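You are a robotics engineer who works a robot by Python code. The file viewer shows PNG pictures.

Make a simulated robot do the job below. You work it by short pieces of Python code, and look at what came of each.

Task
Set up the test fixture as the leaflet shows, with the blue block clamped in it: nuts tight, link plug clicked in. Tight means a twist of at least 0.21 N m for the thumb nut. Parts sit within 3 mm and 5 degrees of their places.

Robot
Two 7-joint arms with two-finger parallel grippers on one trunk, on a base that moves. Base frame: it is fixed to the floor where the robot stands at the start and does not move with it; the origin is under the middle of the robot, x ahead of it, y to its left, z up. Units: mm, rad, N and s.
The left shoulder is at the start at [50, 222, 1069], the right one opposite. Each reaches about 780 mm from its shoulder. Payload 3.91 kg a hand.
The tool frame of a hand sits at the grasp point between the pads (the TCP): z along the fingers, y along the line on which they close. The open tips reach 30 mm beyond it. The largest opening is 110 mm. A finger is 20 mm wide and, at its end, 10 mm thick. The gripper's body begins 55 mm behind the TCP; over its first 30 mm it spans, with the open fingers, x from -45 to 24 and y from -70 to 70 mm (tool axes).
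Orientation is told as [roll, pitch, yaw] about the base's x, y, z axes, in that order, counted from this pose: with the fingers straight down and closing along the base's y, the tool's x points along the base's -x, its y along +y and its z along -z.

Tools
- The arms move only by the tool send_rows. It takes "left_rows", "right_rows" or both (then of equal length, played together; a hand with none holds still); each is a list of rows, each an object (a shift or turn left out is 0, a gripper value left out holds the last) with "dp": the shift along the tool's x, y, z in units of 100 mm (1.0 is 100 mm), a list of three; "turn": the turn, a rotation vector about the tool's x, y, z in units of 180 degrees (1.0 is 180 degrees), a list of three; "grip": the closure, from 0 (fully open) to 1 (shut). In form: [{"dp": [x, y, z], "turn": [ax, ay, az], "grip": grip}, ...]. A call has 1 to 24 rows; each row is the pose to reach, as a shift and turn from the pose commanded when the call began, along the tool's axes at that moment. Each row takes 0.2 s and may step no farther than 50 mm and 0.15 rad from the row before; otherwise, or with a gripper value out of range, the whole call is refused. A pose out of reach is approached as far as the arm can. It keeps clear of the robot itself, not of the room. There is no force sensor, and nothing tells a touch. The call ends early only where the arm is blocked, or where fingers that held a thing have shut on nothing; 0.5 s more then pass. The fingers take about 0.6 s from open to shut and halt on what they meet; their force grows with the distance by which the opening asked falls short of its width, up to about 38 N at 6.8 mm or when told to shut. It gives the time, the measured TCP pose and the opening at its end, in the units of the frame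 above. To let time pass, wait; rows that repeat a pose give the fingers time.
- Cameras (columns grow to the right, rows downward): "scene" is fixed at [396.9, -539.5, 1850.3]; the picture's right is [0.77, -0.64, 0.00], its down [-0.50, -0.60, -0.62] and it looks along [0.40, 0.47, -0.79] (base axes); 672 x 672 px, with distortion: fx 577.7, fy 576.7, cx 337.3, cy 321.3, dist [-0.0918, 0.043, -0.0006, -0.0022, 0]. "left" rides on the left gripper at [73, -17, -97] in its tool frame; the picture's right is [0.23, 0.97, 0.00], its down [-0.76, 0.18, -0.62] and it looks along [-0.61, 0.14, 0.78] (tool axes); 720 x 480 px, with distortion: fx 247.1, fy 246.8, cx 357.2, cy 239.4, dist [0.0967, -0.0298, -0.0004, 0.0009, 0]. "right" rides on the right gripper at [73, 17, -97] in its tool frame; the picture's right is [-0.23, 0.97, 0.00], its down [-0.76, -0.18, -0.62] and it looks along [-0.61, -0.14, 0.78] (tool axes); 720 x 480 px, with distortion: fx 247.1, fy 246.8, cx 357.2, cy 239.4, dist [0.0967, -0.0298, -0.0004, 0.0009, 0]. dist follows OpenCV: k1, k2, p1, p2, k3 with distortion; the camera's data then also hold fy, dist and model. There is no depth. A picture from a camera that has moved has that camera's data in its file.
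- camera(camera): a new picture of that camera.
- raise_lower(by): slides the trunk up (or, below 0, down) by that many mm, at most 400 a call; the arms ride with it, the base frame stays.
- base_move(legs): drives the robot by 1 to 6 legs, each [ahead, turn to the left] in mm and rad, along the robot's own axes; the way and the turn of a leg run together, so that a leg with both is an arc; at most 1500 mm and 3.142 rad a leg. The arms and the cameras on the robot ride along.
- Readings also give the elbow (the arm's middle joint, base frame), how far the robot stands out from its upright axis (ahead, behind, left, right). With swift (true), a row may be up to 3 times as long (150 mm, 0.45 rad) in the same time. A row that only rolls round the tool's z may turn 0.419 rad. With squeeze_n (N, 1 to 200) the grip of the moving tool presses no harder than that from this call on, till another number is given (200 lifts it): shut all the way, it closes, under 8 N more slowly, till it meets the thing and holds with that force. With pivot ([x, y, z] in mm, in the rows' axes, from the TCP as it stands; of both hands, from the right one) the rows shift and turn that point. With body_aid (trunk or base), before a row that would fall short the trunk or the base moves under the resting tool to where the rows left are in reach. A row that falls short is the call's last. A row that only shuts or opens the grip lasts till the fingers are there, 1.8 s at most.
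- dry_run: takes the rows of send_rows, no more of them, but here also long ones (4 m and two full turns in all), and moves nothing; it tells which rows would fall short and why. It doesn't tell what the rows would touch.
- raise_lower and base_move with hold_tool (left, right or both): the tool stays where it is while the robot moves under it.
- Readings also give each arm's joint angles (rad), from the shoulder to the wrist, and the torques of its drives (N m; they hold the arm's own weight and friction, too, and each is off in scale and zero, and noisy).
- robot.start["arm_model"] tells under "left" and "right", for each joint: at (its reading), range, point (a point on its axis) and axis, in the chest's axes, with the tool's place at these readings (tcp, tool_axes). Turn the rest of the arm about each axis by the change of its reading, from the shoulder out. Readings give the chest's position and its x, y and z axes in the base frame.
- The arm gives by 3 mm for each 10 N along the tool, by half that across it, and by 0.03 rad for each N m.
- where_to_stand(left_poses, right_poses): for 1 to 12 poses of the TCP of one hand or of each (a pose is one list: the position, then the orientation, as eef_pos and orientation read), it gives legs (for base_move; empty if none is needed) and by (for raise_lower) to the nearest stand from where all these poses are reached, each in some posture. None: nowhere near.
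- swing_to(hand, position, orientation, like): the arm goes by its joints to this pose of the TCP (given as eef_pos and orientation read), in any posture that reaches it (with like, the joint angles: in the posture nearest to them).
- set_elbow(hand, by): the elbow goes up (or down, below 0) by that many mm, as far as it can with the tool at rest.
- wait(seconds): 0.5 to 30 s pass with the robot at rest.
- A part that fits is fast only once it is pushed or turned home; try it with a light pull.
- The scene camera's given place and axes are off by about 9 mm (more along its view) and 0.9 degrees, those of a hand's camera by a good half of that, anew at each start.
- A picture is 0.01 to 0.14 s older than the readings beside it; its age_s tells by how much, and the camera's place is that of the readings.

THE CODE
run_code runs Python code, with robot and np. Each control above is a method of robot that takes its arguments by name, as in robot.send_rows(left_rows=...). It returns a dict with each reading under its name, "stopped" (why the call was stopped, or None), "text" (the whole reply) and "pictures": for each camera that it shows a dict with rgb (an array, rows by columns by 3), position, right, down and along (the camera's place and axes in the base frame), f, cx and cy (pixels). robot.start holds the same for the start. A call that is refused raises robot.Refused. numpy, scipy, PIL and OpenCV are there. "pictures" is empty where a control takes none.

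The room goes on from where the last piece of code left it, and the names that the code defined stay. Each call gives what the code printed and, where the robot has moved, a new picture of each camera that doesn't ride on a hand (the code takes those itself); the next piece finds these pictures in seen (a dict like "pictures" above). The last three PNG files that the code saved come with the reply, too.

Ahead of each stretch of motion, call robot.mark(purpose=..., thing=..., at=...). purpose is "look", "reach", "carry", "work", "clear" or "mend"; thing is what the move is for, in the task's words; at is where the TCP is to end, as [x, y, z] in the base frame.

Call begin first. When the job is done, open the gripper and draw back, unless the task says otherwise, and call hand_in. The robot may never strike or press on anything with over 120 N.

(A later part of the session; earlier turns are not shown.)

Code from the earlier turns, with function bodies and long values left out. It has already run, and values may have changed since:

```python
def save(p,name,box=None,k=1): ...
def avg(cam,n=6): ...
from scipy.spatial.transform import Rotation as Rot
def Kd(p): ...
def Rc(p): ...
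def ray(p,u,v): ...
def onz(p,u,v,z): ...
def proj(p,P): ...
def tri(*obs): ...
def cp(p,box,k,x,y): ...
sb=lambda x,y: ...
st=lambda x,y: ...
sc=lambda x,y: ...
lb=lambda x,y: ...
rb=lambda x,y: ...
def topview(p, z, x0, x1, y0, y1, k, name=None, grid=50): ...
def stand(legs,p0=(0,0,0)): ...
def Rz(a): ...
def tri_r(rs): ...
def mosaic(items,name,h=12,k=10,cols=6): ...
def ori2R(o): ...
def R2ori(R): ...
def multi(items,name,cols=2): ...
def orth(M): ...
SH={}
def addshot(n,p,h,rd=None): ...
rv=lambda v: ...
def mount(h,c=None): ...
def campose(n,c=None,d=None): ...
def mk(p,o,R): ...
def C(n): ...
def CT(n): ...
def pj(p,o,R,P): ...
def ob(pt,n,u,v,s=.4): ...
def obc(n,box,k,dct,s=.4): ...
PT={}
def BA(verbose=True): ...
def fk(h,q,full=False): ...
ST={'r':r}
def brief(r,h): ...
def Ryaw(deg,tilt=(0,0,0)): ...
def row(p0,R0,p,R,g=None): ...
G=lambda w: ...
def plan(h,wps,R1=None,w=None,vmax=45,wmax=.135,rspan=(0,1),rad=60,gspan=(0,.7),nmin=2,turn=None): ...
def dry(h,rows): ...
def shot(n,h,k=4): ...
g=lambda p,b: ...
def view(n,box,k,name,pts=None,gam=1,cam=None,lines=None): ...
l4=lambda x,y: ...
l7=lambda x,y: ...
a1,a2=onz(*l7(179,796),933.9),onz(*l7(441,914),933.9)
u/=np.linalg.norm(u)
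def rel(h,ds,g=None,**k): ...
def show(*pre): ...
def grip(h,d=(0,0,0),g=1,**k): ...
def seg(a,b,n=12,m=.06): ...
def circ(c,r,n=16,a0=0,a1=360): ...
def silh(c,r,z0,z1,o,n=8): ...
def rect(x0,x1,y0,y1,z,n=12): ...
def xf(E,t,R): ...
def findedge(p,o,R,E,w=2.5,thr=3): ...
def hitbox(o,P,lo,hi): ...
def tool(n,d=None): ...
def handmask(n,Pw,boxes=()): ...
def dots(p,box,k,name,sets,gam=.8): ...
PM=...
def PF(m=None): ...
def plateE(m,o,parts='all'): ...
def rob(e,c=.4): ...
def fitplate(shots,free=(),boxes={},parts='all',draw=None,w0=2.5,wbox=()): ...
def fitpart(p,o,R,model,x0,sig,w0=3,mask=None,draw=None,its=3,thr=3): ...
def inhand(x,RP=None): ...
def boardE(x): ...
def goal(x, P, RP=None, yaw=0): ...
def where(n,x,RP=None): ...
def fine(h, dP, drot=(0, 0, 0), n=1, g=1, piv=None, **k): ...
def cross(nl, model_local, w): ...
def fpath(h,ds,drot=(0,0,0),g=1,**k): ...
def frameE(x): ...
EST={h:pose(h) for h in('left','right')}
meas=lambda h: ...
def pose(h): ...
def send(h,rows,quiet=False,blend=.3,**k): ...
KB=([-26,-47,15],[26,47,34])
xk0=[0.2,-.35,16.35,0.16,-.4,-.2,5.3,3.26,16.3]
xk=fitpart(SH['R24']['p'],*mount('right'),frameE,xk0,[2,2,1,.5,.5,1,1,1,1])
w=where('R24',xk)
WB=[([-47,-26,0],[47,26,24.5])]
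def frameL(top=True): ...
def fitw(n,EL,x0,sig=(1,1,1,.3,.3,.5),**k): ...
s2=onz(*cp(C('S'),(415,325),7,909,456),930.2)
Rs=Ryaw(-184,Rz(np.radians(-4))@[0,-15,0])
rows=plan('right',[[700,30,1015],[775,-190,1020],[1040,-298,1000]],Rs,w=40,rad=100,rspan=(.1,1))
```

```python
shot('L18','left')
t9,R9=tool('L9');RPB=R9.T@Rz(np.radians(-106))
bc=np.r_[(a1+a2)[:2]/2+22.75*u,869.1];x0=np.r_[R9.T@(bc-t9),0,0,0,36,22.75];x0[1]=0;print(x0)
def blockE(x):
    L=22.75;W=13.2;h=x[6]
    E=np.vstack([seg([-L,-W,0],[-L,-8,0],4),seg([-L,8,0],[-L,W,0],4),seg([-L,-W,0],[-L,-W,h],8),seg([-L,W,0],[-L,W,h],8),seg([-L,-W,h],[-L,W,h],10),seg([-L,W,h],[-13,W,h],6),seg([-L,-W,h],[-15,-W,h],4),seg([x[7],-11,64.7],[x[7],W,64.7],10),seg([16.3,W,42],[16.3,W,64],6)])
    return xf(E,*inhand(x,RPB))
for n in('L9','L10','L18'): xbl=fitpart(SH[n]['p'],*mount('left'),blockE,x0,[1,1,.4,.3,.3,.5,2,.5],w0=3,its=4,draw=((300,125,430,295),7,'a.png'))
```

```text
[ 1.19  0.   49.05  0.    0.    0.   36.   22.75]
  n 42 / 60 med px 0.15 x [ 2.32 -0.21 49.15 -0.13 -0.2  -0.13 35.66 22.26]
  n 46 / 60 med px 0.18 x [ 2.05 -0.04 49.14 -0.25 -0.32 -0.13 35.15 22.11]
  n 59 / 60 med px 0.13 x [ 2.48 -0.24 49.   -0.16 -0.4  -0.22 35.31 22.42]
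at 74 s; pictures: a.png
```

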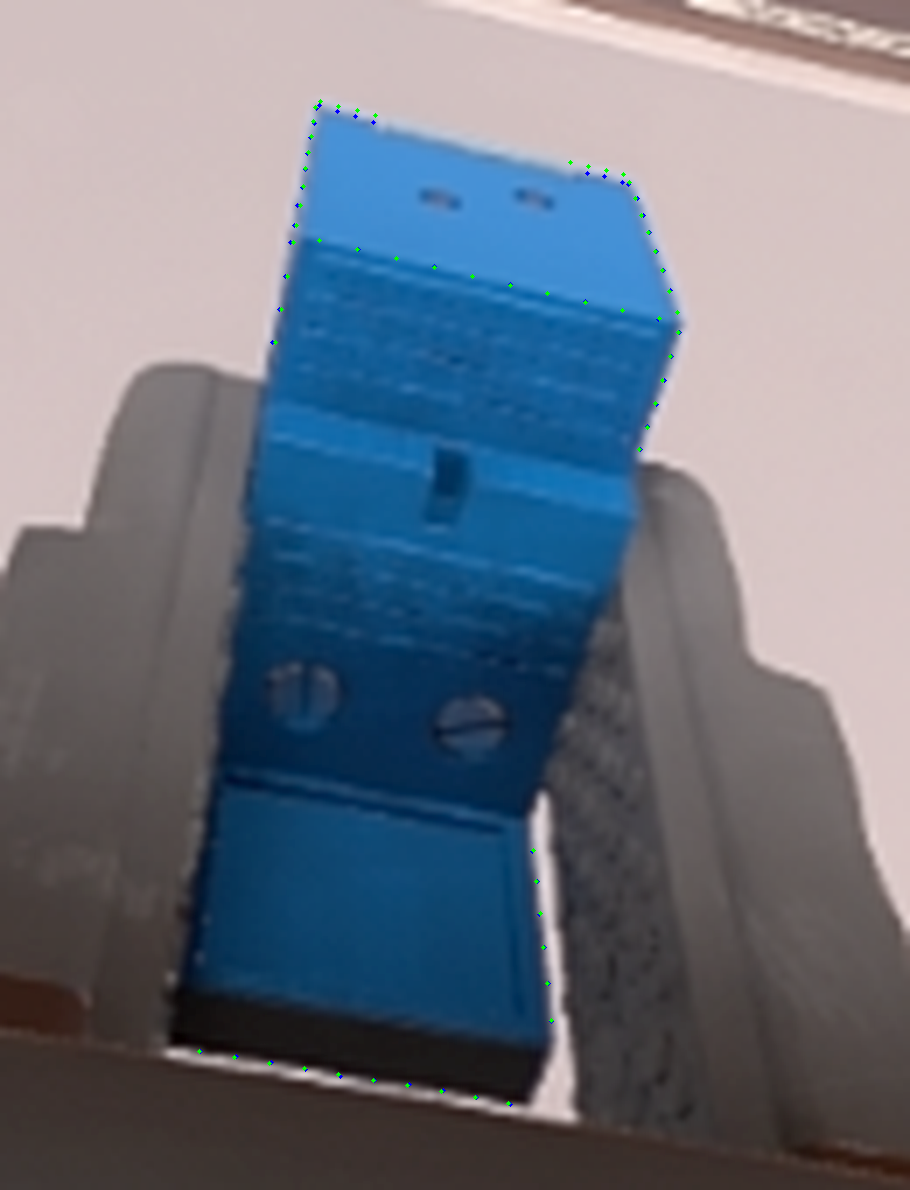

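```python
def send2(rl,rr):
    r=robot.send_rows(left_rows=rl,right_rows=rr);ST['r']=r
    for h,rows in(('left',rl),('right',rr)):
        p,R=EST[h];L=rows[-1];p=p+R@(np.array(L.get('dp',[0,0,0]))*100);R=R@rv(np.array(L.get('turn',[0,0,0]))*np.pi);pm,Rm=meas(h)
        e=pm-p;er=Rot.from_matrix(Rm@R.T).as_rotvec();b=1 if r['stopped'] else .3;EST[h]=(p+b*e,rv(b*er)@R)
        print('t',r['time'],r['stopped'],h,r[h+'_eef_pos'],r[h+'_orientation'],'w',r[h+'_grip_width'],'err',e.round(1),(er*1e3).round(0),'\n  q',r[h+'_joint angles'],'tq',r[h+'_joint torques'])
    return r
EST['left']=meas('left')
xbl=np.array([2.1,-.15,49.1,-.1,-.2,-.15,35.4,22.4])
tg,Rt=goal(xbl,[.4,0,24+8],RPB);print(tg)
rr=plan('right',[[700,30,1015],[775,-190,1020],[1042,-298,1000]],Rs,w=40,rad=100,rspan=(.1,1))
rl=plan('left',[[tg[0]-5,tg[1]+8,1030],[tg[0],tg[1],1000]],Rt,w=0,gspan=(0,1),nmin=len(rr),rad=25)
print(robot.dry_run(left_rows=rl,right_rows=rr)['text'])
robot.mark(purpose='carry',thing='blue block',at=[tg[0],tg[1],942])
send2(rl,rr);shot('L19','left');shot('R27','right')
LB=([-24,-14.5,-18],[27,14.5,51])
fitplate(['L19'],boxes={'L19':[LB]},wbox=WB,draw=('L19',(190,40,510,300),4,'a.png'));print(where('L19',xbl,RPB))
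view('R27',(180,20,540,320),4,'b.png',dict({k:v for k,v in PT.items() if k in('s1','n1','n2','yH1','yH2','rBL','rBR')},s2=s2),.8);
```

```text
[695.9   96.74 965.54]
left hand would fall short: row 13, 14, 15, 16 (row 13: joint 2 at its end (1 is at the shoulder); short by 15.0 mm and 0.0 rad; no clear posture reaches the last pose from here; it does with the base 200.0 mm ahead and 0.0 to the left; it does with the tool turned by [-0.367, -0.384, 0.017] rad about the base axes; with body_aid the robot looks for a place from which the rows are in reach)
t 77.2 None left [676.6, 131.7, 1029.0] [-0.002, 0.049, 0.033] w 26.2 err [-19.3  35.   29. ] [ 2. -6.  3.] 
  q [1.707, -0.408, -1.548, 0.668, 1.688, -1.696, 0.278] tq [11.79, 0.26, 3.79, -0.84, -0.09, -0.27, 0.0]
t 77.2 None right [961.0, -267.9, 1007.1] [0.032, 0.226, -2.922] w 39.6 err [-81.   30.1   7.1] [-34.  33. 282.] 
  q [1.464, 1.653, -1.363, 1.436, -1.693, 1.478, 0.41] tq [4.52, 2.54, 6.88, -0.06, -0.16, -0.29, 0.04]
L19 111 med px 0.18 [-0.59 -0.78 -0.06 -0.16  0.14 -0.7 ]
(array([-18.48,  34.29,  96.3 ]), array([ 0.06, -0.37,  0.14]))
at 77 s; pictures: scene, a.png, b.png
```

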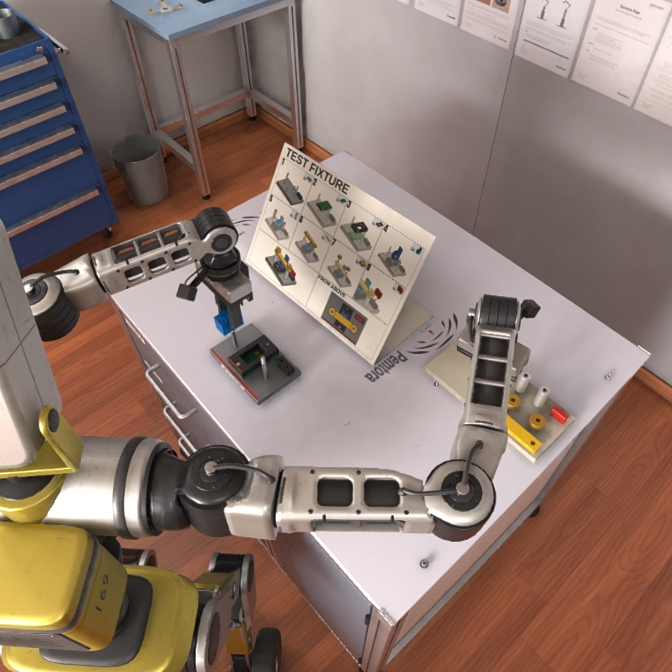

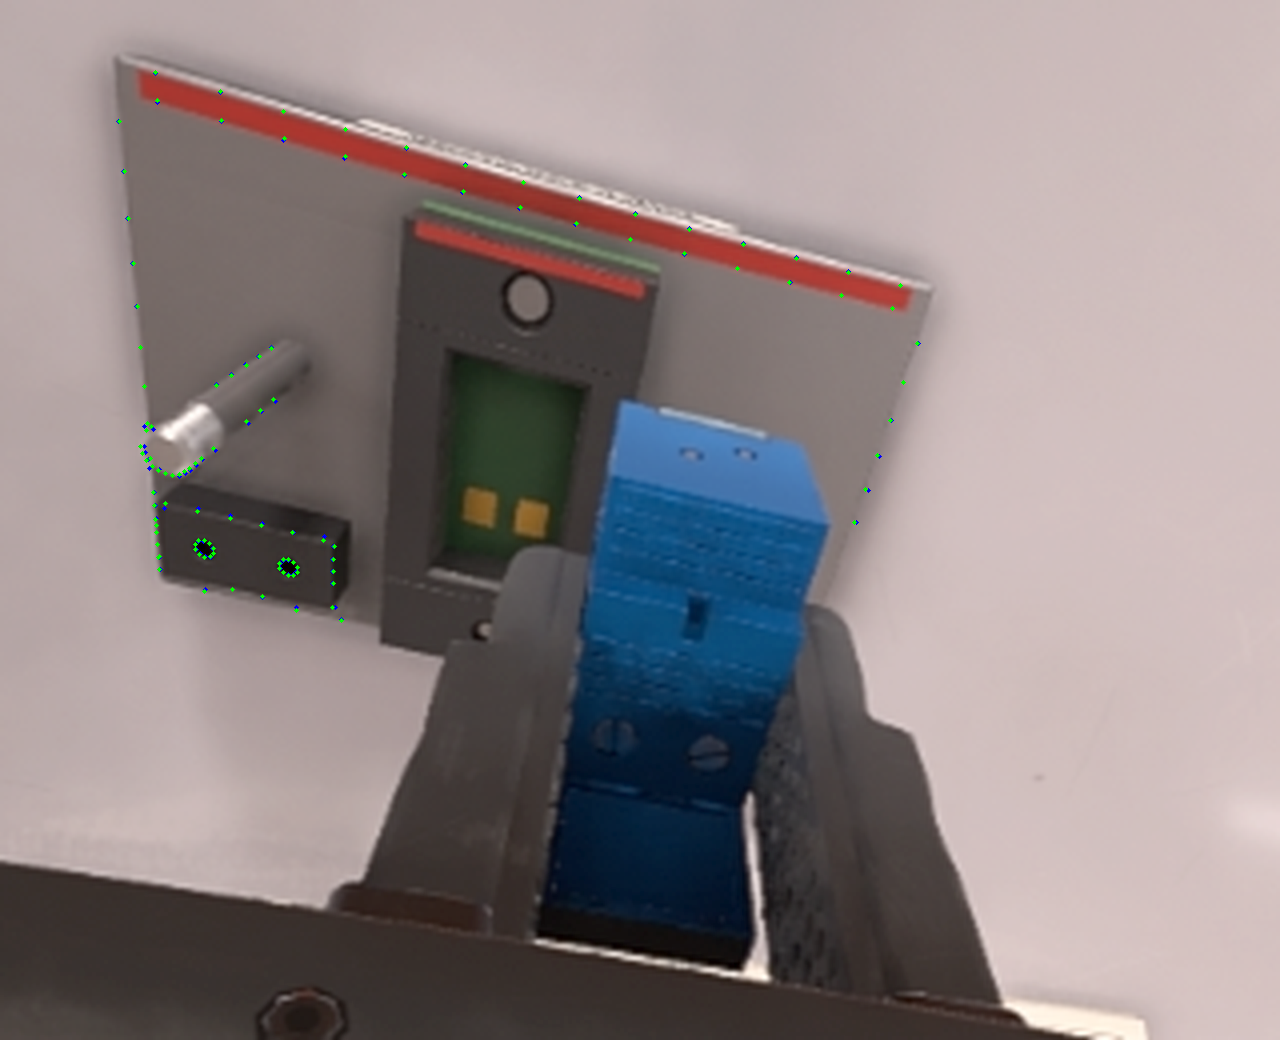

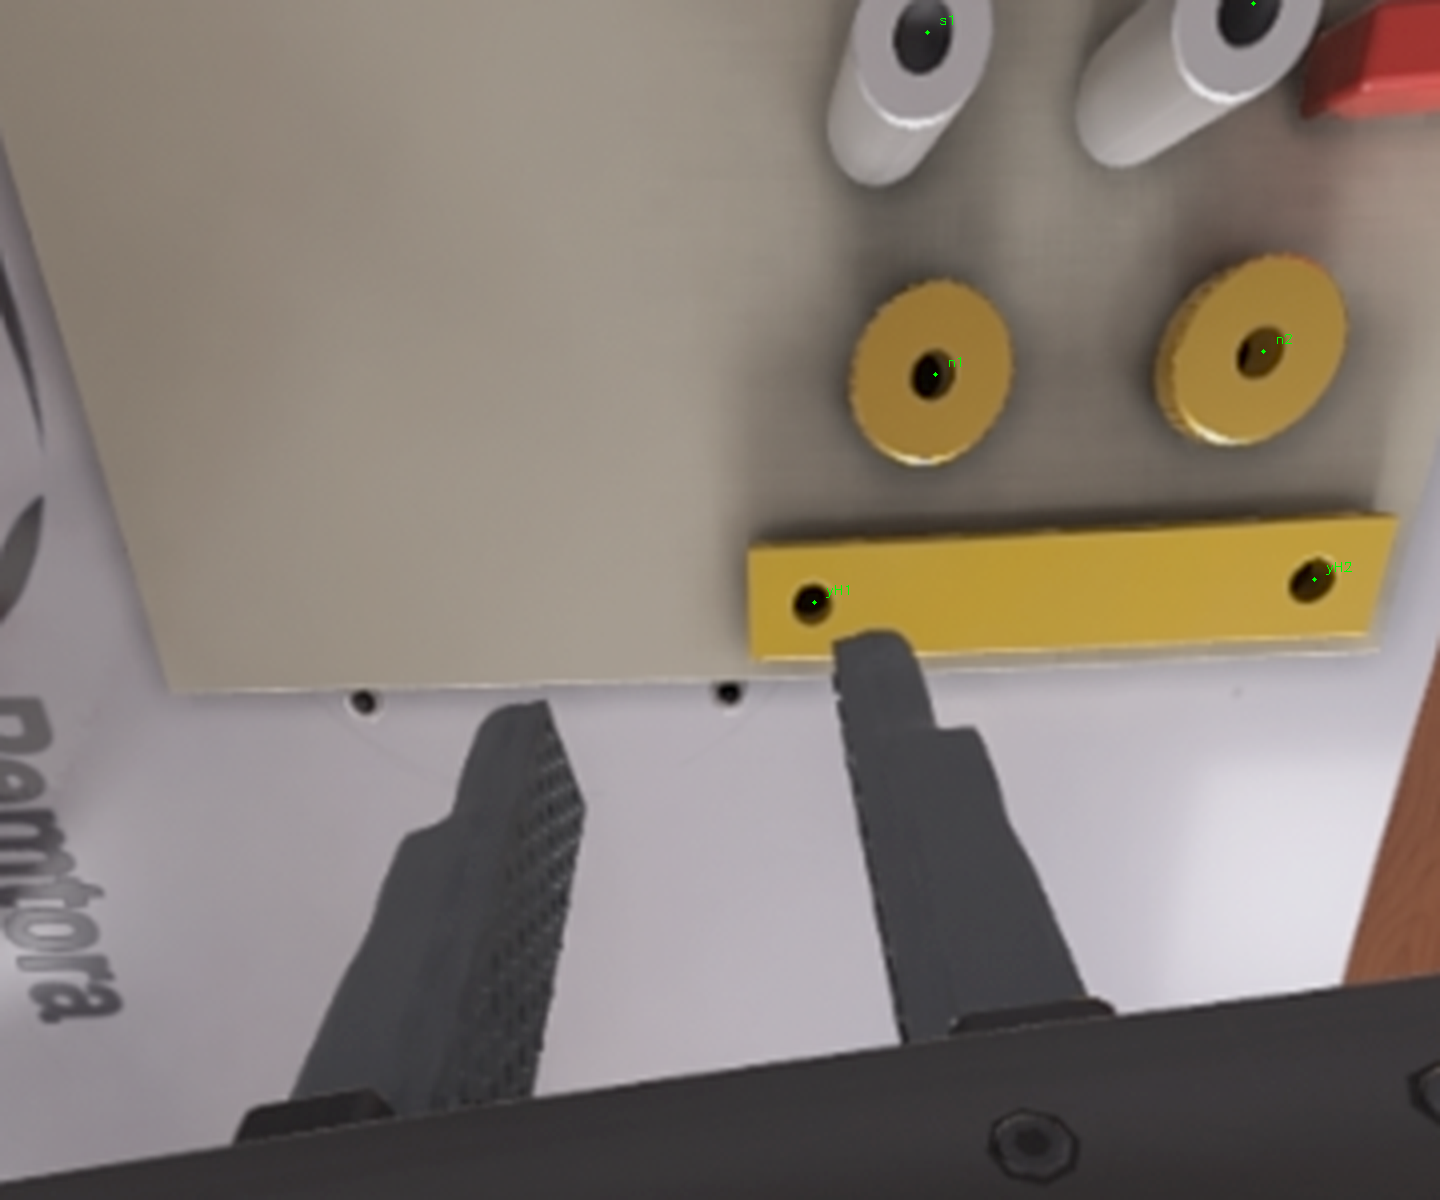

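```python
obc('R27',(180,20),4,dict(s1=(923,36),n1=(933,375),n2=(1261,353),yH1=(813,604),yH2=(1313,580),yBL=(748,548),yBR=(1398,513),yFL=(752,661),yFR=(1368,635),ts1=(365,702),ts2=(729,693),tFL=(170,693),tFR=(1380,651),s2=(1250,8)))
r=robot.base_move(legs=[[0,-.243]],hold_tool='both');ST['r']=r;brief(r,'left');print(r['robot x, y, heading'])
for h in EST: EST[h]=meas(h)
def go(h,rows,**k):
    t=robot.dry_run(**{h+'_rows':rows})['text']
    if 'every row is in reach' not in t: raise RuntimeError(t)
    return send(h,rows,**k)
tg,Rt=goal(xbl,[.4,0,24+5],RPB)
go('left',plan('left',[[tg[0],tg[1],1020],tg],Rt,w=0,gspan=(0,1),rad=15,vmax=20));shot('L20','left')
fitplate(['L20'],boxes={'L20':[LB]},wbox=WB,draw=('L20',(200,60,520,300),4,'a.png'));print(where('L20',xbl,RPB))
fitw('L19',frameL()[[i for i in range(88) if i<14 or 28<=i<42 or 56<=i<72]],[0,0,24.5,0,0,0],w0=2)
```

```text
t 80.3 stop None left [676.0, 130.7, 1030.3] [-0.003, 0.055, 0.029] w 26.2 
  q [1.698, 0.014, -1.555, 1.124, 1.71, -1.684, 0.548] tq [13.83, -0.74, 5.2, -0.95, 0.01, -0.15, 0.05] elb [428.6, 257.0, 1198.5] chest [257.0, -108.8, 1158.2]
[252.7, -112.3, 0.596]
t 82.2 None left [695.0, 96.9, 961.9] [-0.003, 0.055, 0.026] w 26.2 err [-0.9  0.2 -0.6] [ 1. -0. -4.] 
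  q [1.573, -0.112, -1.6, 1.009, 1.62, -1.59, 0.552] tq [13.77, -0.4, 4.94, 0.05, -0.08, -0.11, 0.14]
L20 148 med px 0.23 [ 0.2  -1.   -0.21  0.45 -0.5   0.23]
(array([ 0.05, -1.3 , 28.88]), array([ 0.02, -0.08, -0.23]))
  n 39 / 44 med px 0.13 x [ 0.3  -0.26 24.29 -0.01 -0.01 -0.01]
at 82 s; pictures: scene, a.png
```

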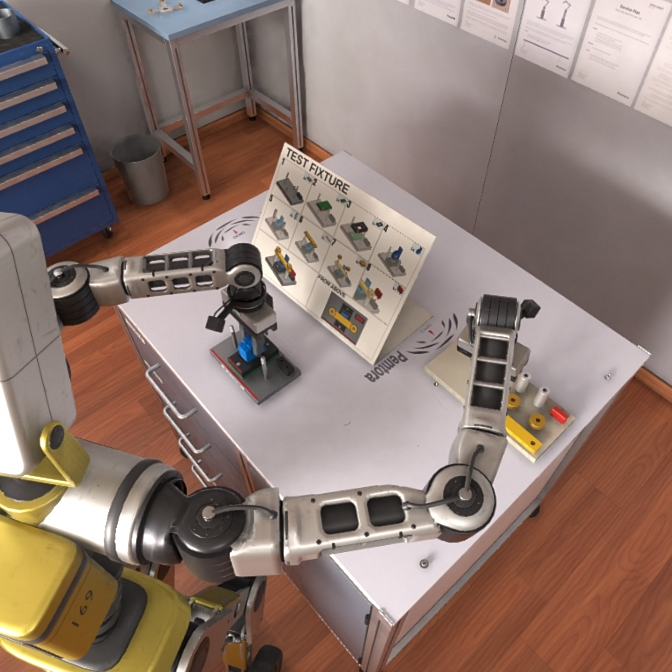

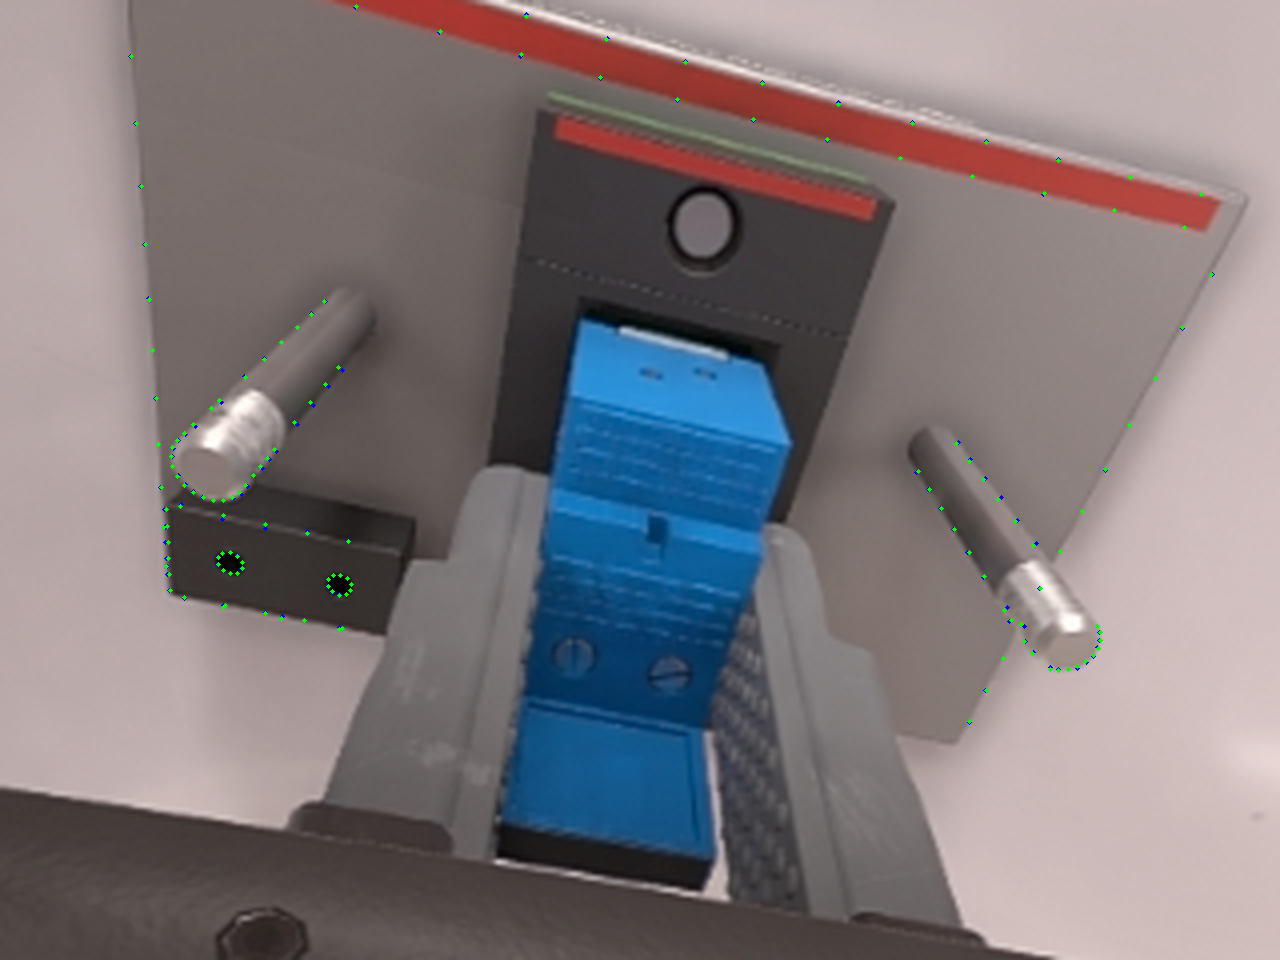

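```python
fpath('left',[[.5,1.2,-1],[.5,1.2,-3.5],[.5,1.2,-6],[.5,1.2,-9]]);shot('L21','left')
fitplate(['L21'],boxes={'L21':[LB]},wbox=WB);print(where('L21',xbl,RPB))
fitpart(SH['L21']['p'],*mount('left'),blockE,xbl,[1,1,2,.3,.3,.5,.2,.5],w0=3,its=4)
view('L21',(300,90,440,220),7,'a.png',gam=.7);
```

```text
t 83.4 None left [695.2, 97.8, 953.2] [-0.003, 0.054, 0.028] w 26.2 err [-0.9 -0.2 -0.1] [ 0. -1. -1.] 
  q [1.555, -0.112, -1.609, 1.005, 1.607, -1.576, 0.548] tq [12.93, -1.07, 4.8, -0.03, 0.02, -0.07, 0.05]
L21 142 med px 0.22 [ 0.15 -0.77  0.16  0.76 -0.53 -0.4 ]
(array([ 0.25,  0.13, 19.87]), array([ 0.06, -0.09, -0.18]))
  n 56 / 60 med px 0.17 x [ 2.62 -0.01 48.43 -0.12 -0.52 -0.84 35.4  22.07]
at 83 s; pictures: scene, a.png
```

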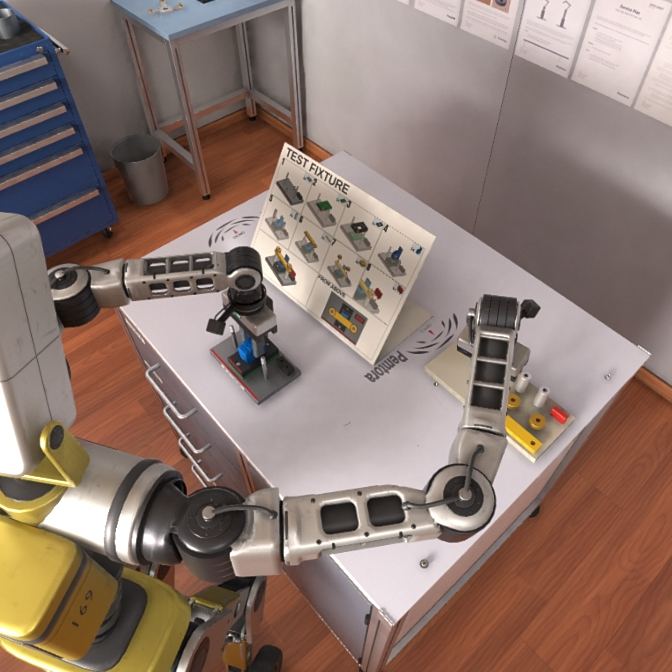

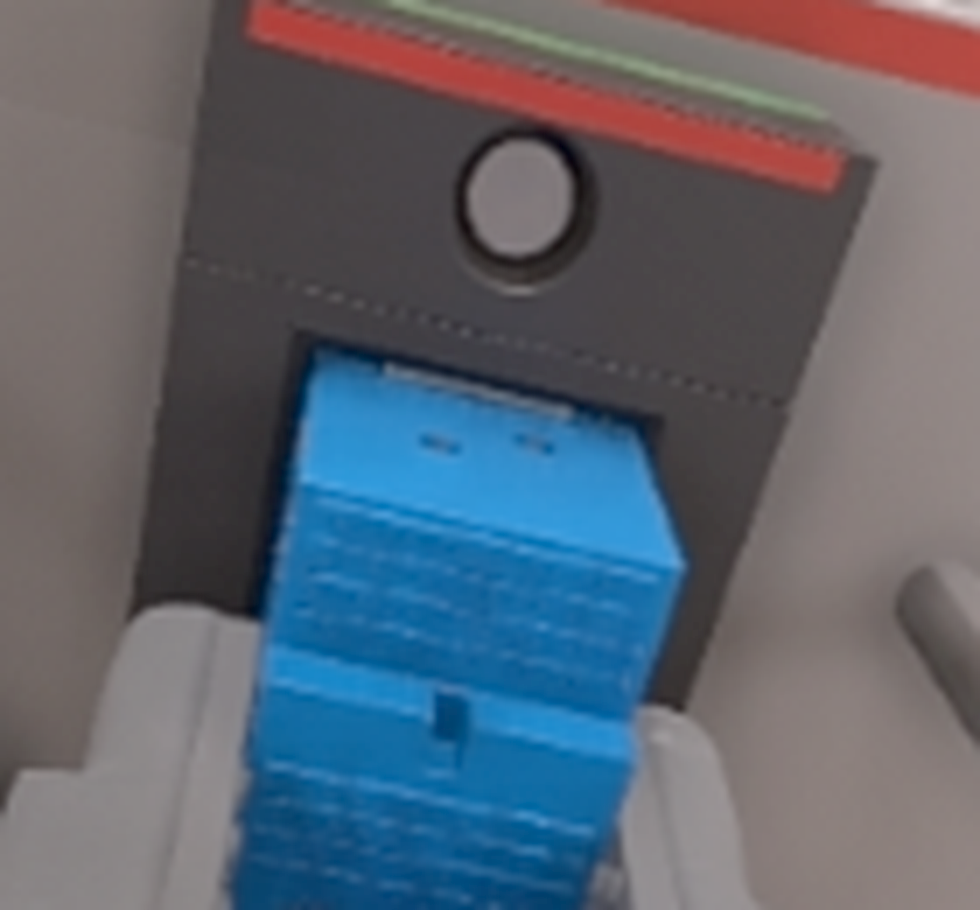

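```python
fpath('left',[[.2,0,-4],[.2,0,-8.5],[.2,0,-12]]);shot('L22','left')
fitplate(['L22'],boxes={'L22':[LB]},wbox=WB);print(where('L22',xbl,RPB))
robot.mark(purpose='clear',thing='blue block',at=[555,322,1045])
grip('left',g=G(40));shot('L23','left')
p0,R0_=pose('left')
go('left',plan('left',[p0+[0,0,88],[555,322,1045]],Ryaw(0,[0,-4,0]),rad=25,rspan=(.3,1),vmax=40))
robot.mark(purpose='reach',thing='first sleeve',at=[1052,-298,940])
r=robot.base_move(legs=[[0,.37]],hold_tool='both');ST['r']=r;brief(r,'left');brief(r,'right');print(r['robot x, y, heading'])
for h in EST: EST[h]=meas(h)
shot('L24','left');shot('R28','right')
view('L23',(220,60,520,300),3,'a.png',gam=.8);view('L24',(0,70,260,310),5,'b.png',gam=.8);
BA(False);show('s','n','y','r')
```

```text
t 84.3 None left [696.0, 96.9, 942.4] [-0.003, 0.054, 0.028] w 26.2 err [-0.  -1.   1.1] [ 0. -1. -1.] 
  q [1.55, -0.115, -1.644, 1.0, 1.623, -1.543, 0.545] tq [12.21, -0.59, 4.28, -0.42, -0.16, 0.04, 0.11]
L22 146 med px 0.25 [-0.19 -0.5  -0.3   1.18 -0.23 -0.41]
(array([ 0.5 , -0.04,  8.91]), array([ 0.11, -0.15, -0.16]))
t 84.8 None left [696.4, 97.5, 942.0] [-0.001, 0.051, 0.029] w 40.1 err [ 0.4 -0.1  0.4] [ 2. -3.  1.] 
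  q [1.55, -0.115, -1.646, 1.002, 1.621, -1.541, 0.546] tq [12.29, -1.13, 4.45, -0.46, 0.04, -0.17, 0.06]
t 87.4 None left [552.7, 321.2, 1045.5] [-0.001, -0.074, 0.002] w 40.1 err [-2.3 -0.8  0.5] [-1. -4.  2.] 
  q [1.705, 0.737, -1.513, 1.62, 1.656, -1.644, 0.295] tq [11.64, -1.87, 5.89, -0.54, -0.1, 0.02, 0.1]
t 91.4 stop None left [554.5, 322.4, 1043.6] [0.001, -0.07, -0.002] w 40.1 
  q [1.7, 0.133, -1.518, 1.127, 1.653, -1.618, 0.037] tq [14.05, -0.39, 5.23, -0.84, 0.0, -0.07, 0.01] elb [257.9, 313.0, 1199.9] chest [256.0, -108.1, 1159.2]
t 91.4 stop None right [960.9, -269.4, 1008.2] [0.032, 0.222, -2.933] w 39.6 
  q [1.401, 1.868, -1.354, 1.482, -1.639, 1.436, 0.386] tq [1.84, 2.54, 6.74, -0.29, -0.12, -0.19, -0.01] elb [671.6, -417.2, 1172.3] chest [256.0, -108.1, 1159.2]
[257.2, -105.9, 0.963]
rms 0.4926286333486089
scene [ -4.34  -0.49   1.23 -13.74   7.02   0.01]
left [-3.8   1.8  -0.26 -6.15  7.37  3.56]
right [-2.28  1.22  0.7  -0.33  0.74  8.7 ]
sLt [680.27 148.24 954.91]; sRt [683.78  44.38 954.86]; scrB [ 674.64 -414.67  875.11]; scratch [ 746.96 -131.53  869.2 ]; scrA [644.18 508.47 872.48]; sw1 [825.38 465.68 907.83]; sw2 [837.34 460.8  908.47]; yH1 [ 971.4  -288.6   893.15]; yH2 [ 974.5  -392.69  893.06]; yBL [ 982.94 -274.59  893.02]; yBR [ 987.33 -405.44  893.07]; n1 [1014.34 -309.35  898.54]; n2 [1016.4  -369.25  898.54]; rBL [1064.12 -372.77  904.31]; rBR [1065.38 -402.74  904.31]; s1 [1055.81 -297.87  930.3 ]; yFL [ 959.28 -275.3   893.07]; s2 [1057.34 -342.74  930.39]; yFR [ 963.14 -406.78  893.11];
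at 91 s; pictures: scene, a.png, b.png
```

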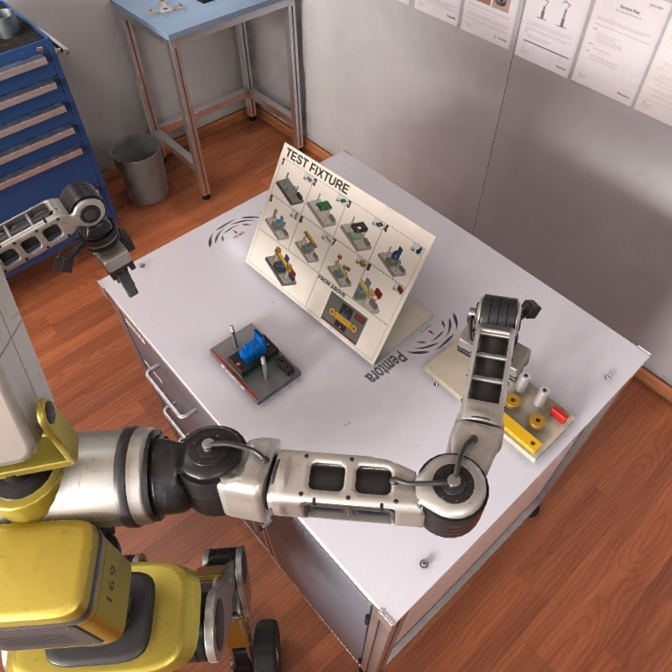

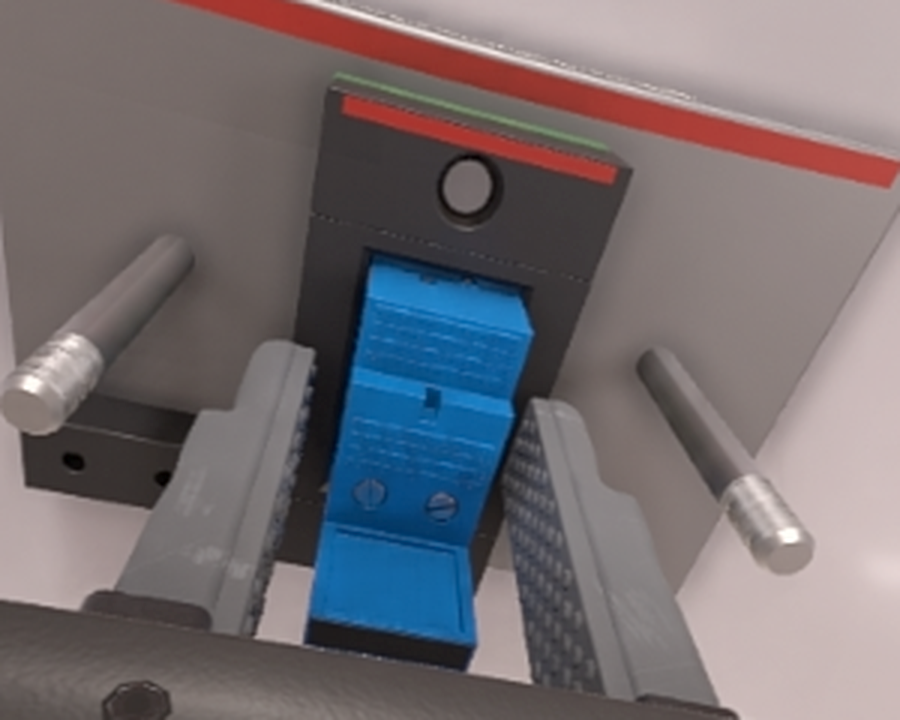

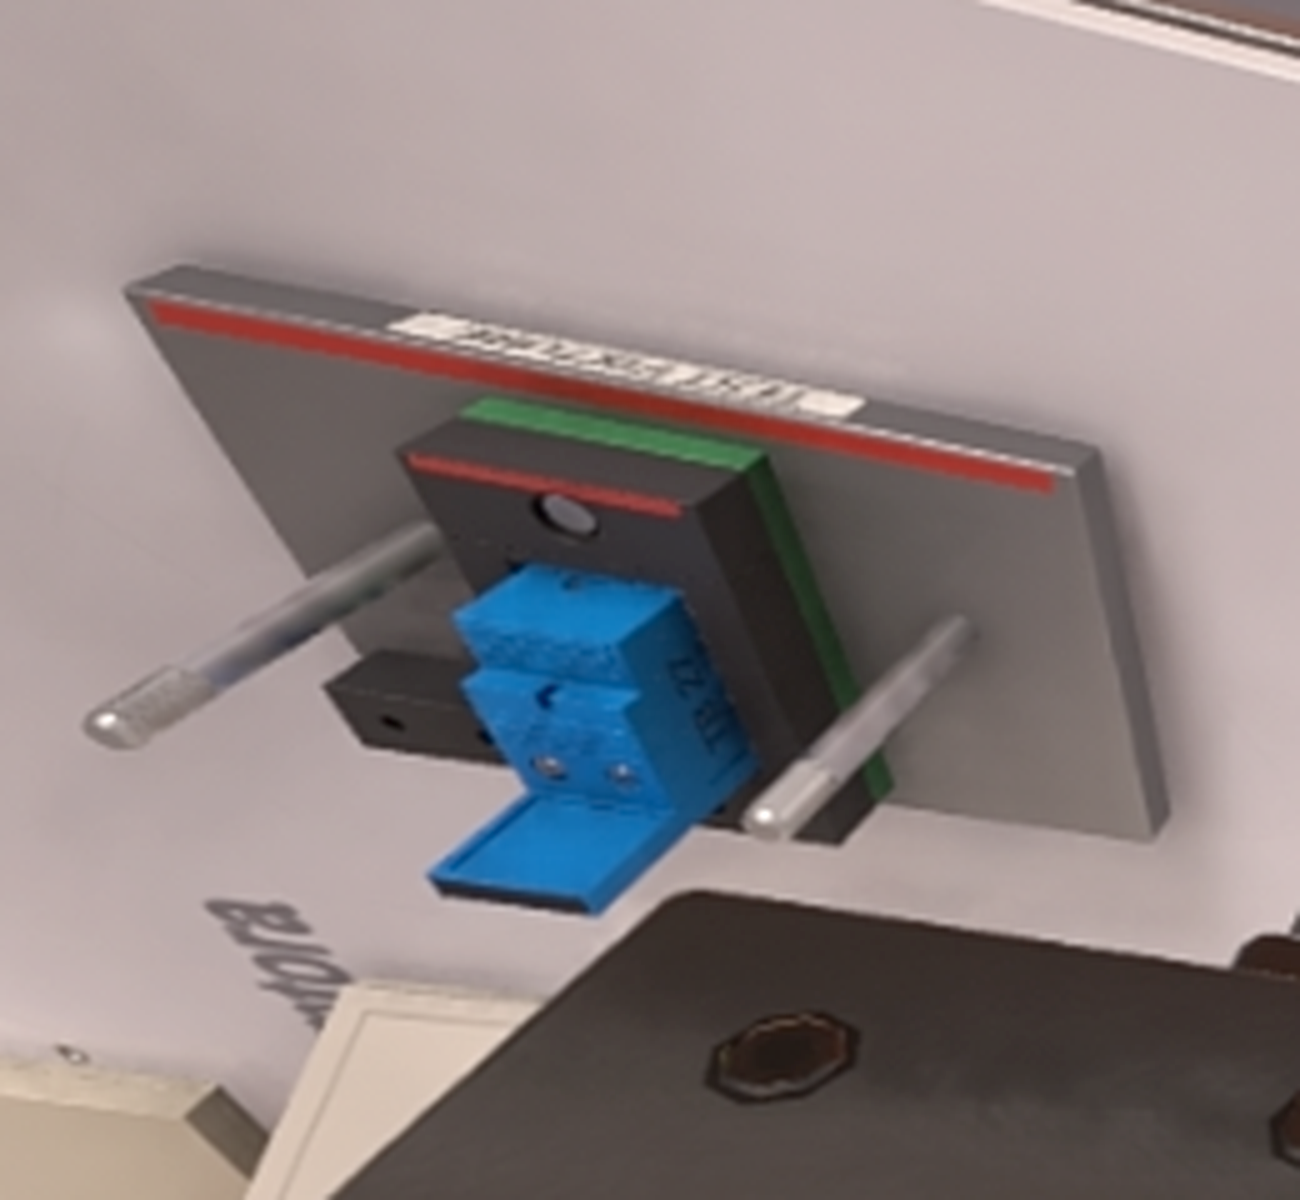

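```python
for q in((935,727),(975,729),(1010,830),(1085,1000),(833,642)):
    o,w=ray(*cp(CT('R27'),(180,20),4,*q));print(o+w*(10-o[0])/w[0])
def sleevegrasp(s): return np.r_[PT[s][:2],920]-20*Rs[:,2]
g1=sleevegrasp('s1');print(g1)
robot.mark(purpose='reach',thing='first sleeve',at=g1.tolist())
go('right',plan('right',[g1+[0,0,58],g1+[0,0,34]],Rs,w=31,rad=20,vmax=30));shot('R29','right')
view('R29',(250,100,500,300),5,'a.png',{k:PT[k] for k in('s1','s2','n1')},.8,lines=[circ(PT[s],r_,41,0,359.9)[:,:3] for s in('s1','s2') for r_ in(10,4.5)]);
```

```text
[10.   29.81  2.73]
[10.   33.82  0.7 ]
[ 10.    33.35 -18.34]
[ 10.    33.82 -41.12]
[10.   20.59 29.14]
[1050.65 -297.51  939.32]
t 93.0 None right [1052.2, -296.1, 973.0] [-0.001, 0.262, 3.075] w 30.9 err [ 1.6  1.4 -0.3] [ 1. -0.  3.] 
  q [1.326, 1.597, -1.349, 0.913, -1.644, 1.311, 0.361] tq [3.66, 4.23, 4.96, -0.24, -0.05, -0.28, 0.06]
at 93 s; pictures: scene, a.png
```

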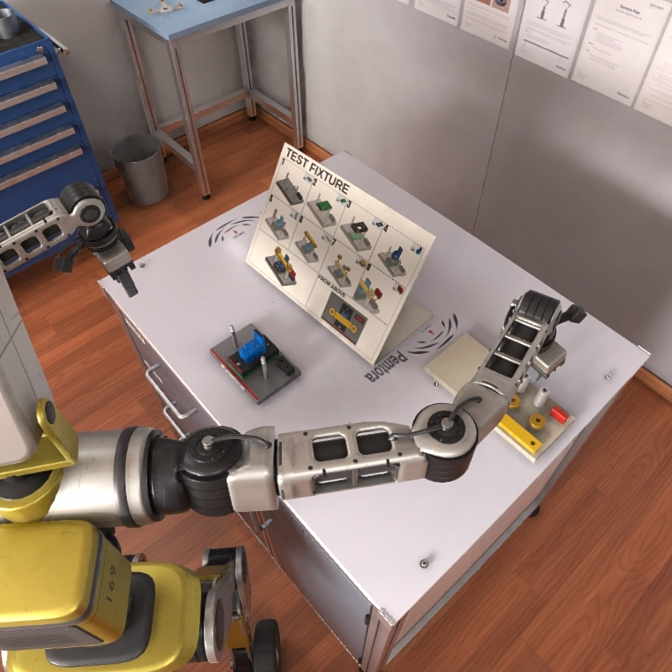

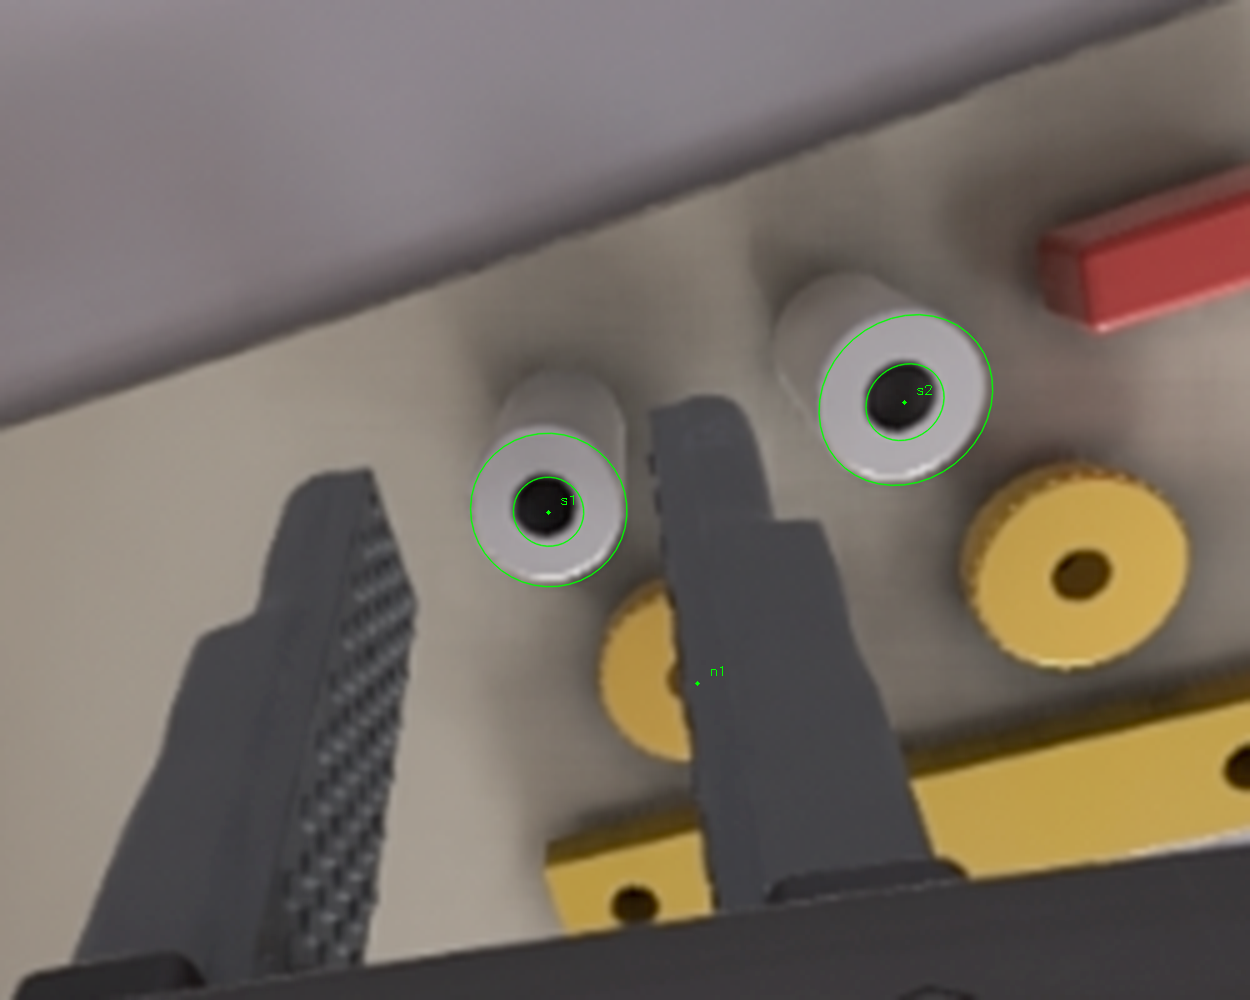

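```python
obc('R29',(250,100),5,dict(s1=(545,505),s2=(900,395),n2=(1082,575),yH1=(635,905),rBL=(1080,250),rFL=(1097,332)))
go('right',plan('right',[g1+[0,0,-1]],Rs,vmax=16))
grip('right');shot('R30','right')
robot.mark(purpose='carry',thing='first sleeve',at=[681,143,940])
rel('right',[[0,0,5],[0,0,20],[-2,0,40],[-6,1,58]],g=1);shot('R31','right')
RPS=SH['R30']['R'].T@Rz(np.radians(-184+90))
def sleeveE(x):
    a,A=inhand(x,RPS);ol=A.T@(mount('right')[0]-a);an=np.degrees(np.arctan2(ol[1],ol[0]));H=46.5
    E=np.vstack([circ([0,0,H],x[6],24),circ([0,0,H],10,10,an+130,an+230),circ([0,0,0],10,20,an-60,an+60),circ([0,0,H],10,6,an-40,an+40)])
    return xf(E,a,A)
t_,R_=tool('R30');xs0=np.r_[R_.T@(np.r_[PT['s1'][:2],883.8]-t_),0,0,0,4.3];print(xs0);xs0[1]=-.3
for n in('R30','R31'): xs=fitpart(SH[n]['p'],*mount('right'),sleeveE,xs0,[1,1,.4,.2,.2,.01,1],w0=3,its=4,draw=((310,130,410,240),8,n+'.png'))
```

```text
t 94.2 None right [1051.1, -297.6, 938.7] [0.001, 0.262, 3.076] w 30.9 err [ 0.5 -0.1  0.4] [-1. -0.  4.] 
  q [1.246, 1.592, -1.421, 0.913, -1.553, 1.192, 0.368] tq [4.54, 5.53, 5.16, -1.27, -0.05, -0.23, -0.03]
t 94.7 None right [1051.1, -297.7, 938.6] [0.001, 0.262, 3.076] w 18.8 err [ 0.3 -0.2  0.2] [-1. -0.  3.] 
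  q [1.246, 1.593, -1.421, 0.913, -1.553, 1.192, 0.368] tq [4.58, 5.65, 5.02, -1.0, -0.09, -0.24, -0.04]
t 95.9 None right [1045.6, -296.0, 997.1] [0.001, 0.262, 3.076] w 18.8 err [0.7 0.6 0.6] [-0. -0.  2.] 
  q [1.335, 1.623, -1.271, 0.965, -1.695, 1.388, 0.38] tq [4.52, 3.54, 5.54, 0.17, -0.15, -0.2, 0.02]
[-9.37 -0.11 53.84  0.    0.    0.    4.3 ]
  n 55 / 60 med px 0.09 x [-8.53 -0.2  54.15  0.04 -0.31  0.    4.13]
  n 52 / 60 med px 0.1 x [-8.3  -0.14 54.01 -0.02 -0.18 -0.    4.2 ]
at 96 s; pictures: scene, R30.png, R31.png
```

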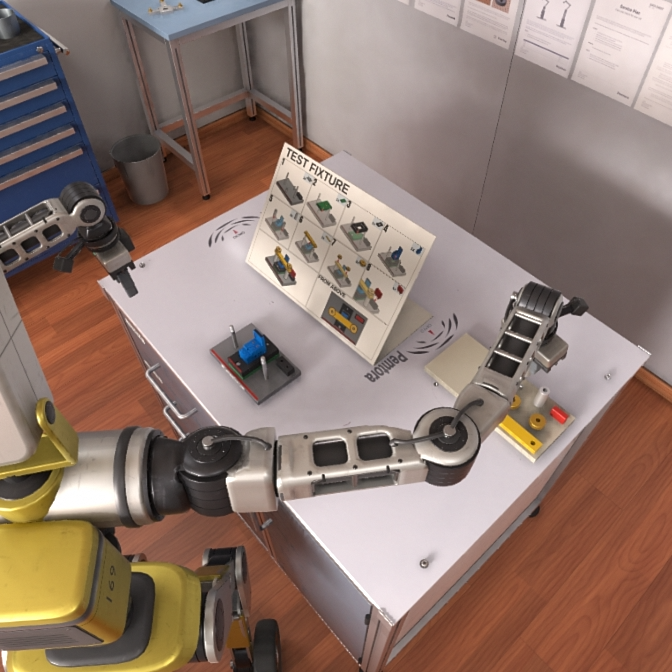

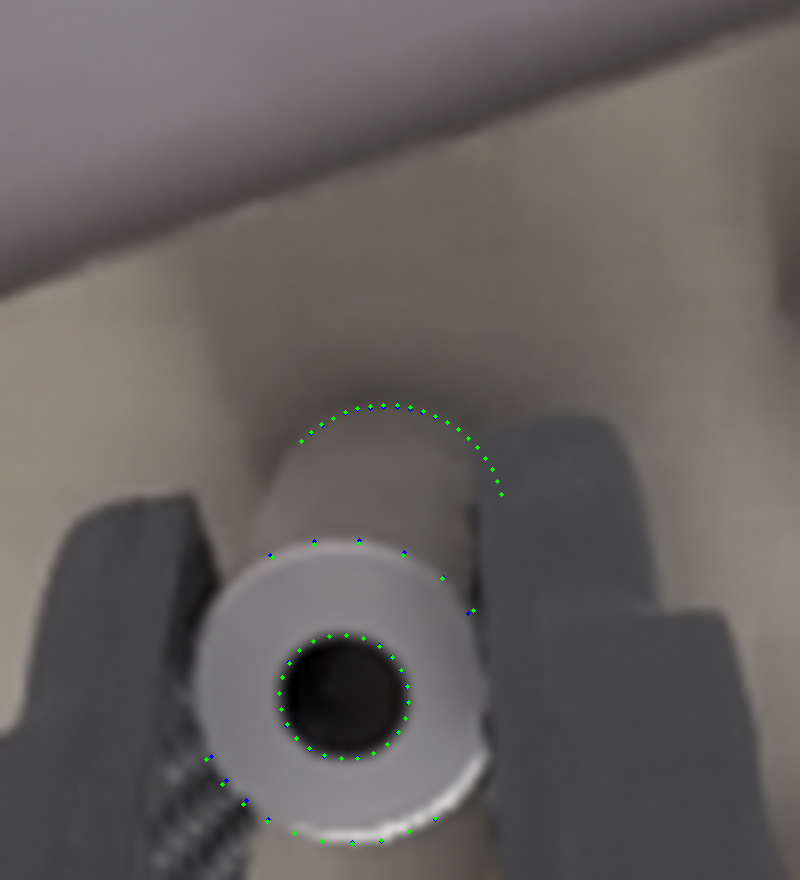

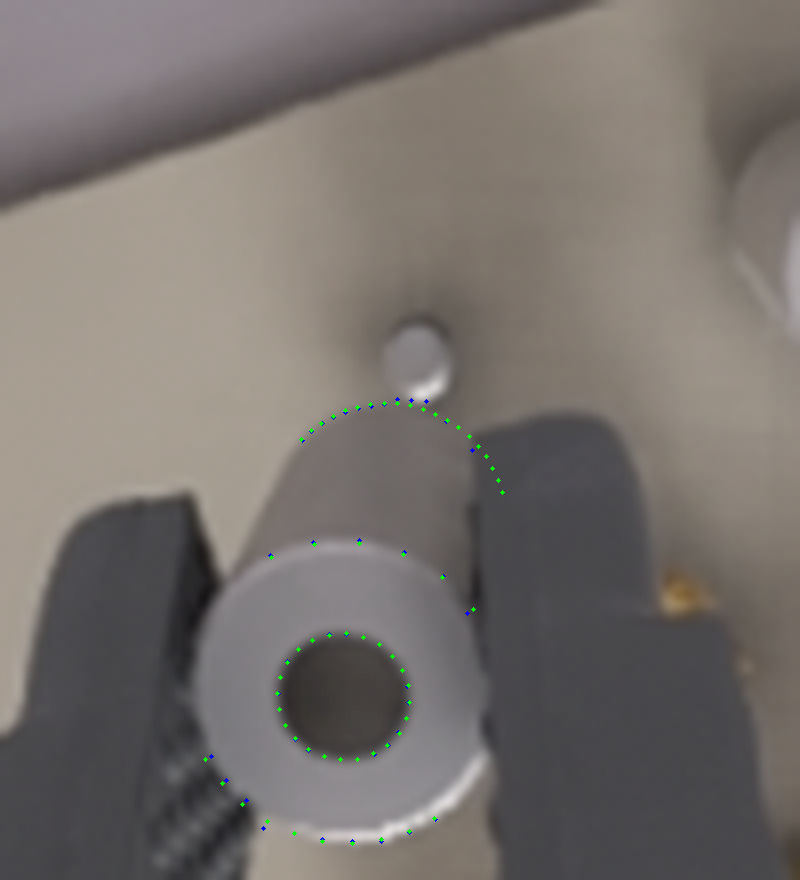

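```python
xs=np.array([-8.5,-.17,54.05,0,-.2,0,4.2])
SL=np.array([PM['sx'],PM['sy'],0]);SR=np.array([PM['sx'],-PM['sy'],0]);Z=np.array([0,0,1.])
tg,Rt=goal(xs,SL+79*Z,RPS);print(tg)
go('right',plan('right',[[1000,-285,1035],[775,-170,1050],[tg[0],tg[1],1050],tg],Rt,w=0,gspan=(0,1),rad=100,rspan=(0,.9)));shot('R32','right');shot('L25','left')
SB=([-20,-11,5],[15,11,58]);WB=[([-47,-26,0],[47,26,24.5]),([-24,-14,0],[24,14,50]),([15,-14,0],[24,14,74])]
fitplate(['R32'],boxes={'R32':[SB]},wbox=WB,draw=('R32',(230,100,490,320),5,'a.png'));w=where('R32',xs,RPS);print(w[0]-SL,w[1])
def sleeveL(n,c,H=46.5):
    tp,Rp=PF();ol=Rp.T@(campose(n)[0]-tp)-c;an=np.degrees(np.arctan2(ol[1],ol[0]))
    return np.vstack([circ([0,0,0],10,20,an-80,an+80),silh(np.zeros(3),10,1,16,ol,8)])
fitplate(['L25'],wbox=WB);print(fitw('L25',sleeveL('L25',w[0]),np.r_[w[0],w[1]],(1,1,.3,.1,.1,.01),w0=2,draw=((80,150,230,300),7,'b.png'))[:3]-SL)
```

```text
[ 681.34  142.17 1018.01]
t 99.7 None right [684.5, 143.0, 1017.4] [0.002, 0.262, -1.539] w 18.8 err [ 3.2  0.8 -0.6] [-4. -1. -4.] 
  q [1.468, 0.974, -1.3, 1.948, -1.642, 1.515, 0.323] tq [10.72, 1.14, 6.66, -0.07, -0.02, -0.31, -0.05]
R32 34 med px 0.17 [ 0.37  0.28 -0.12  0.21 -0.28  0.12]
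[ 3.15 -0.01 78.5 ] [-0.29 -0.02 -0.14]
L25 134 med px 0.17 [-0.26 -0.57  0.34 -0.78  0.02 -0.81]
  n 26 / 36 med px 0.09 x [-6.08 52.53 78.34 -0.29 -0.02 -0.14]
[ 1.94  0.36 78.34]
at 100 s; pictures: scene, a.png, b.png
```

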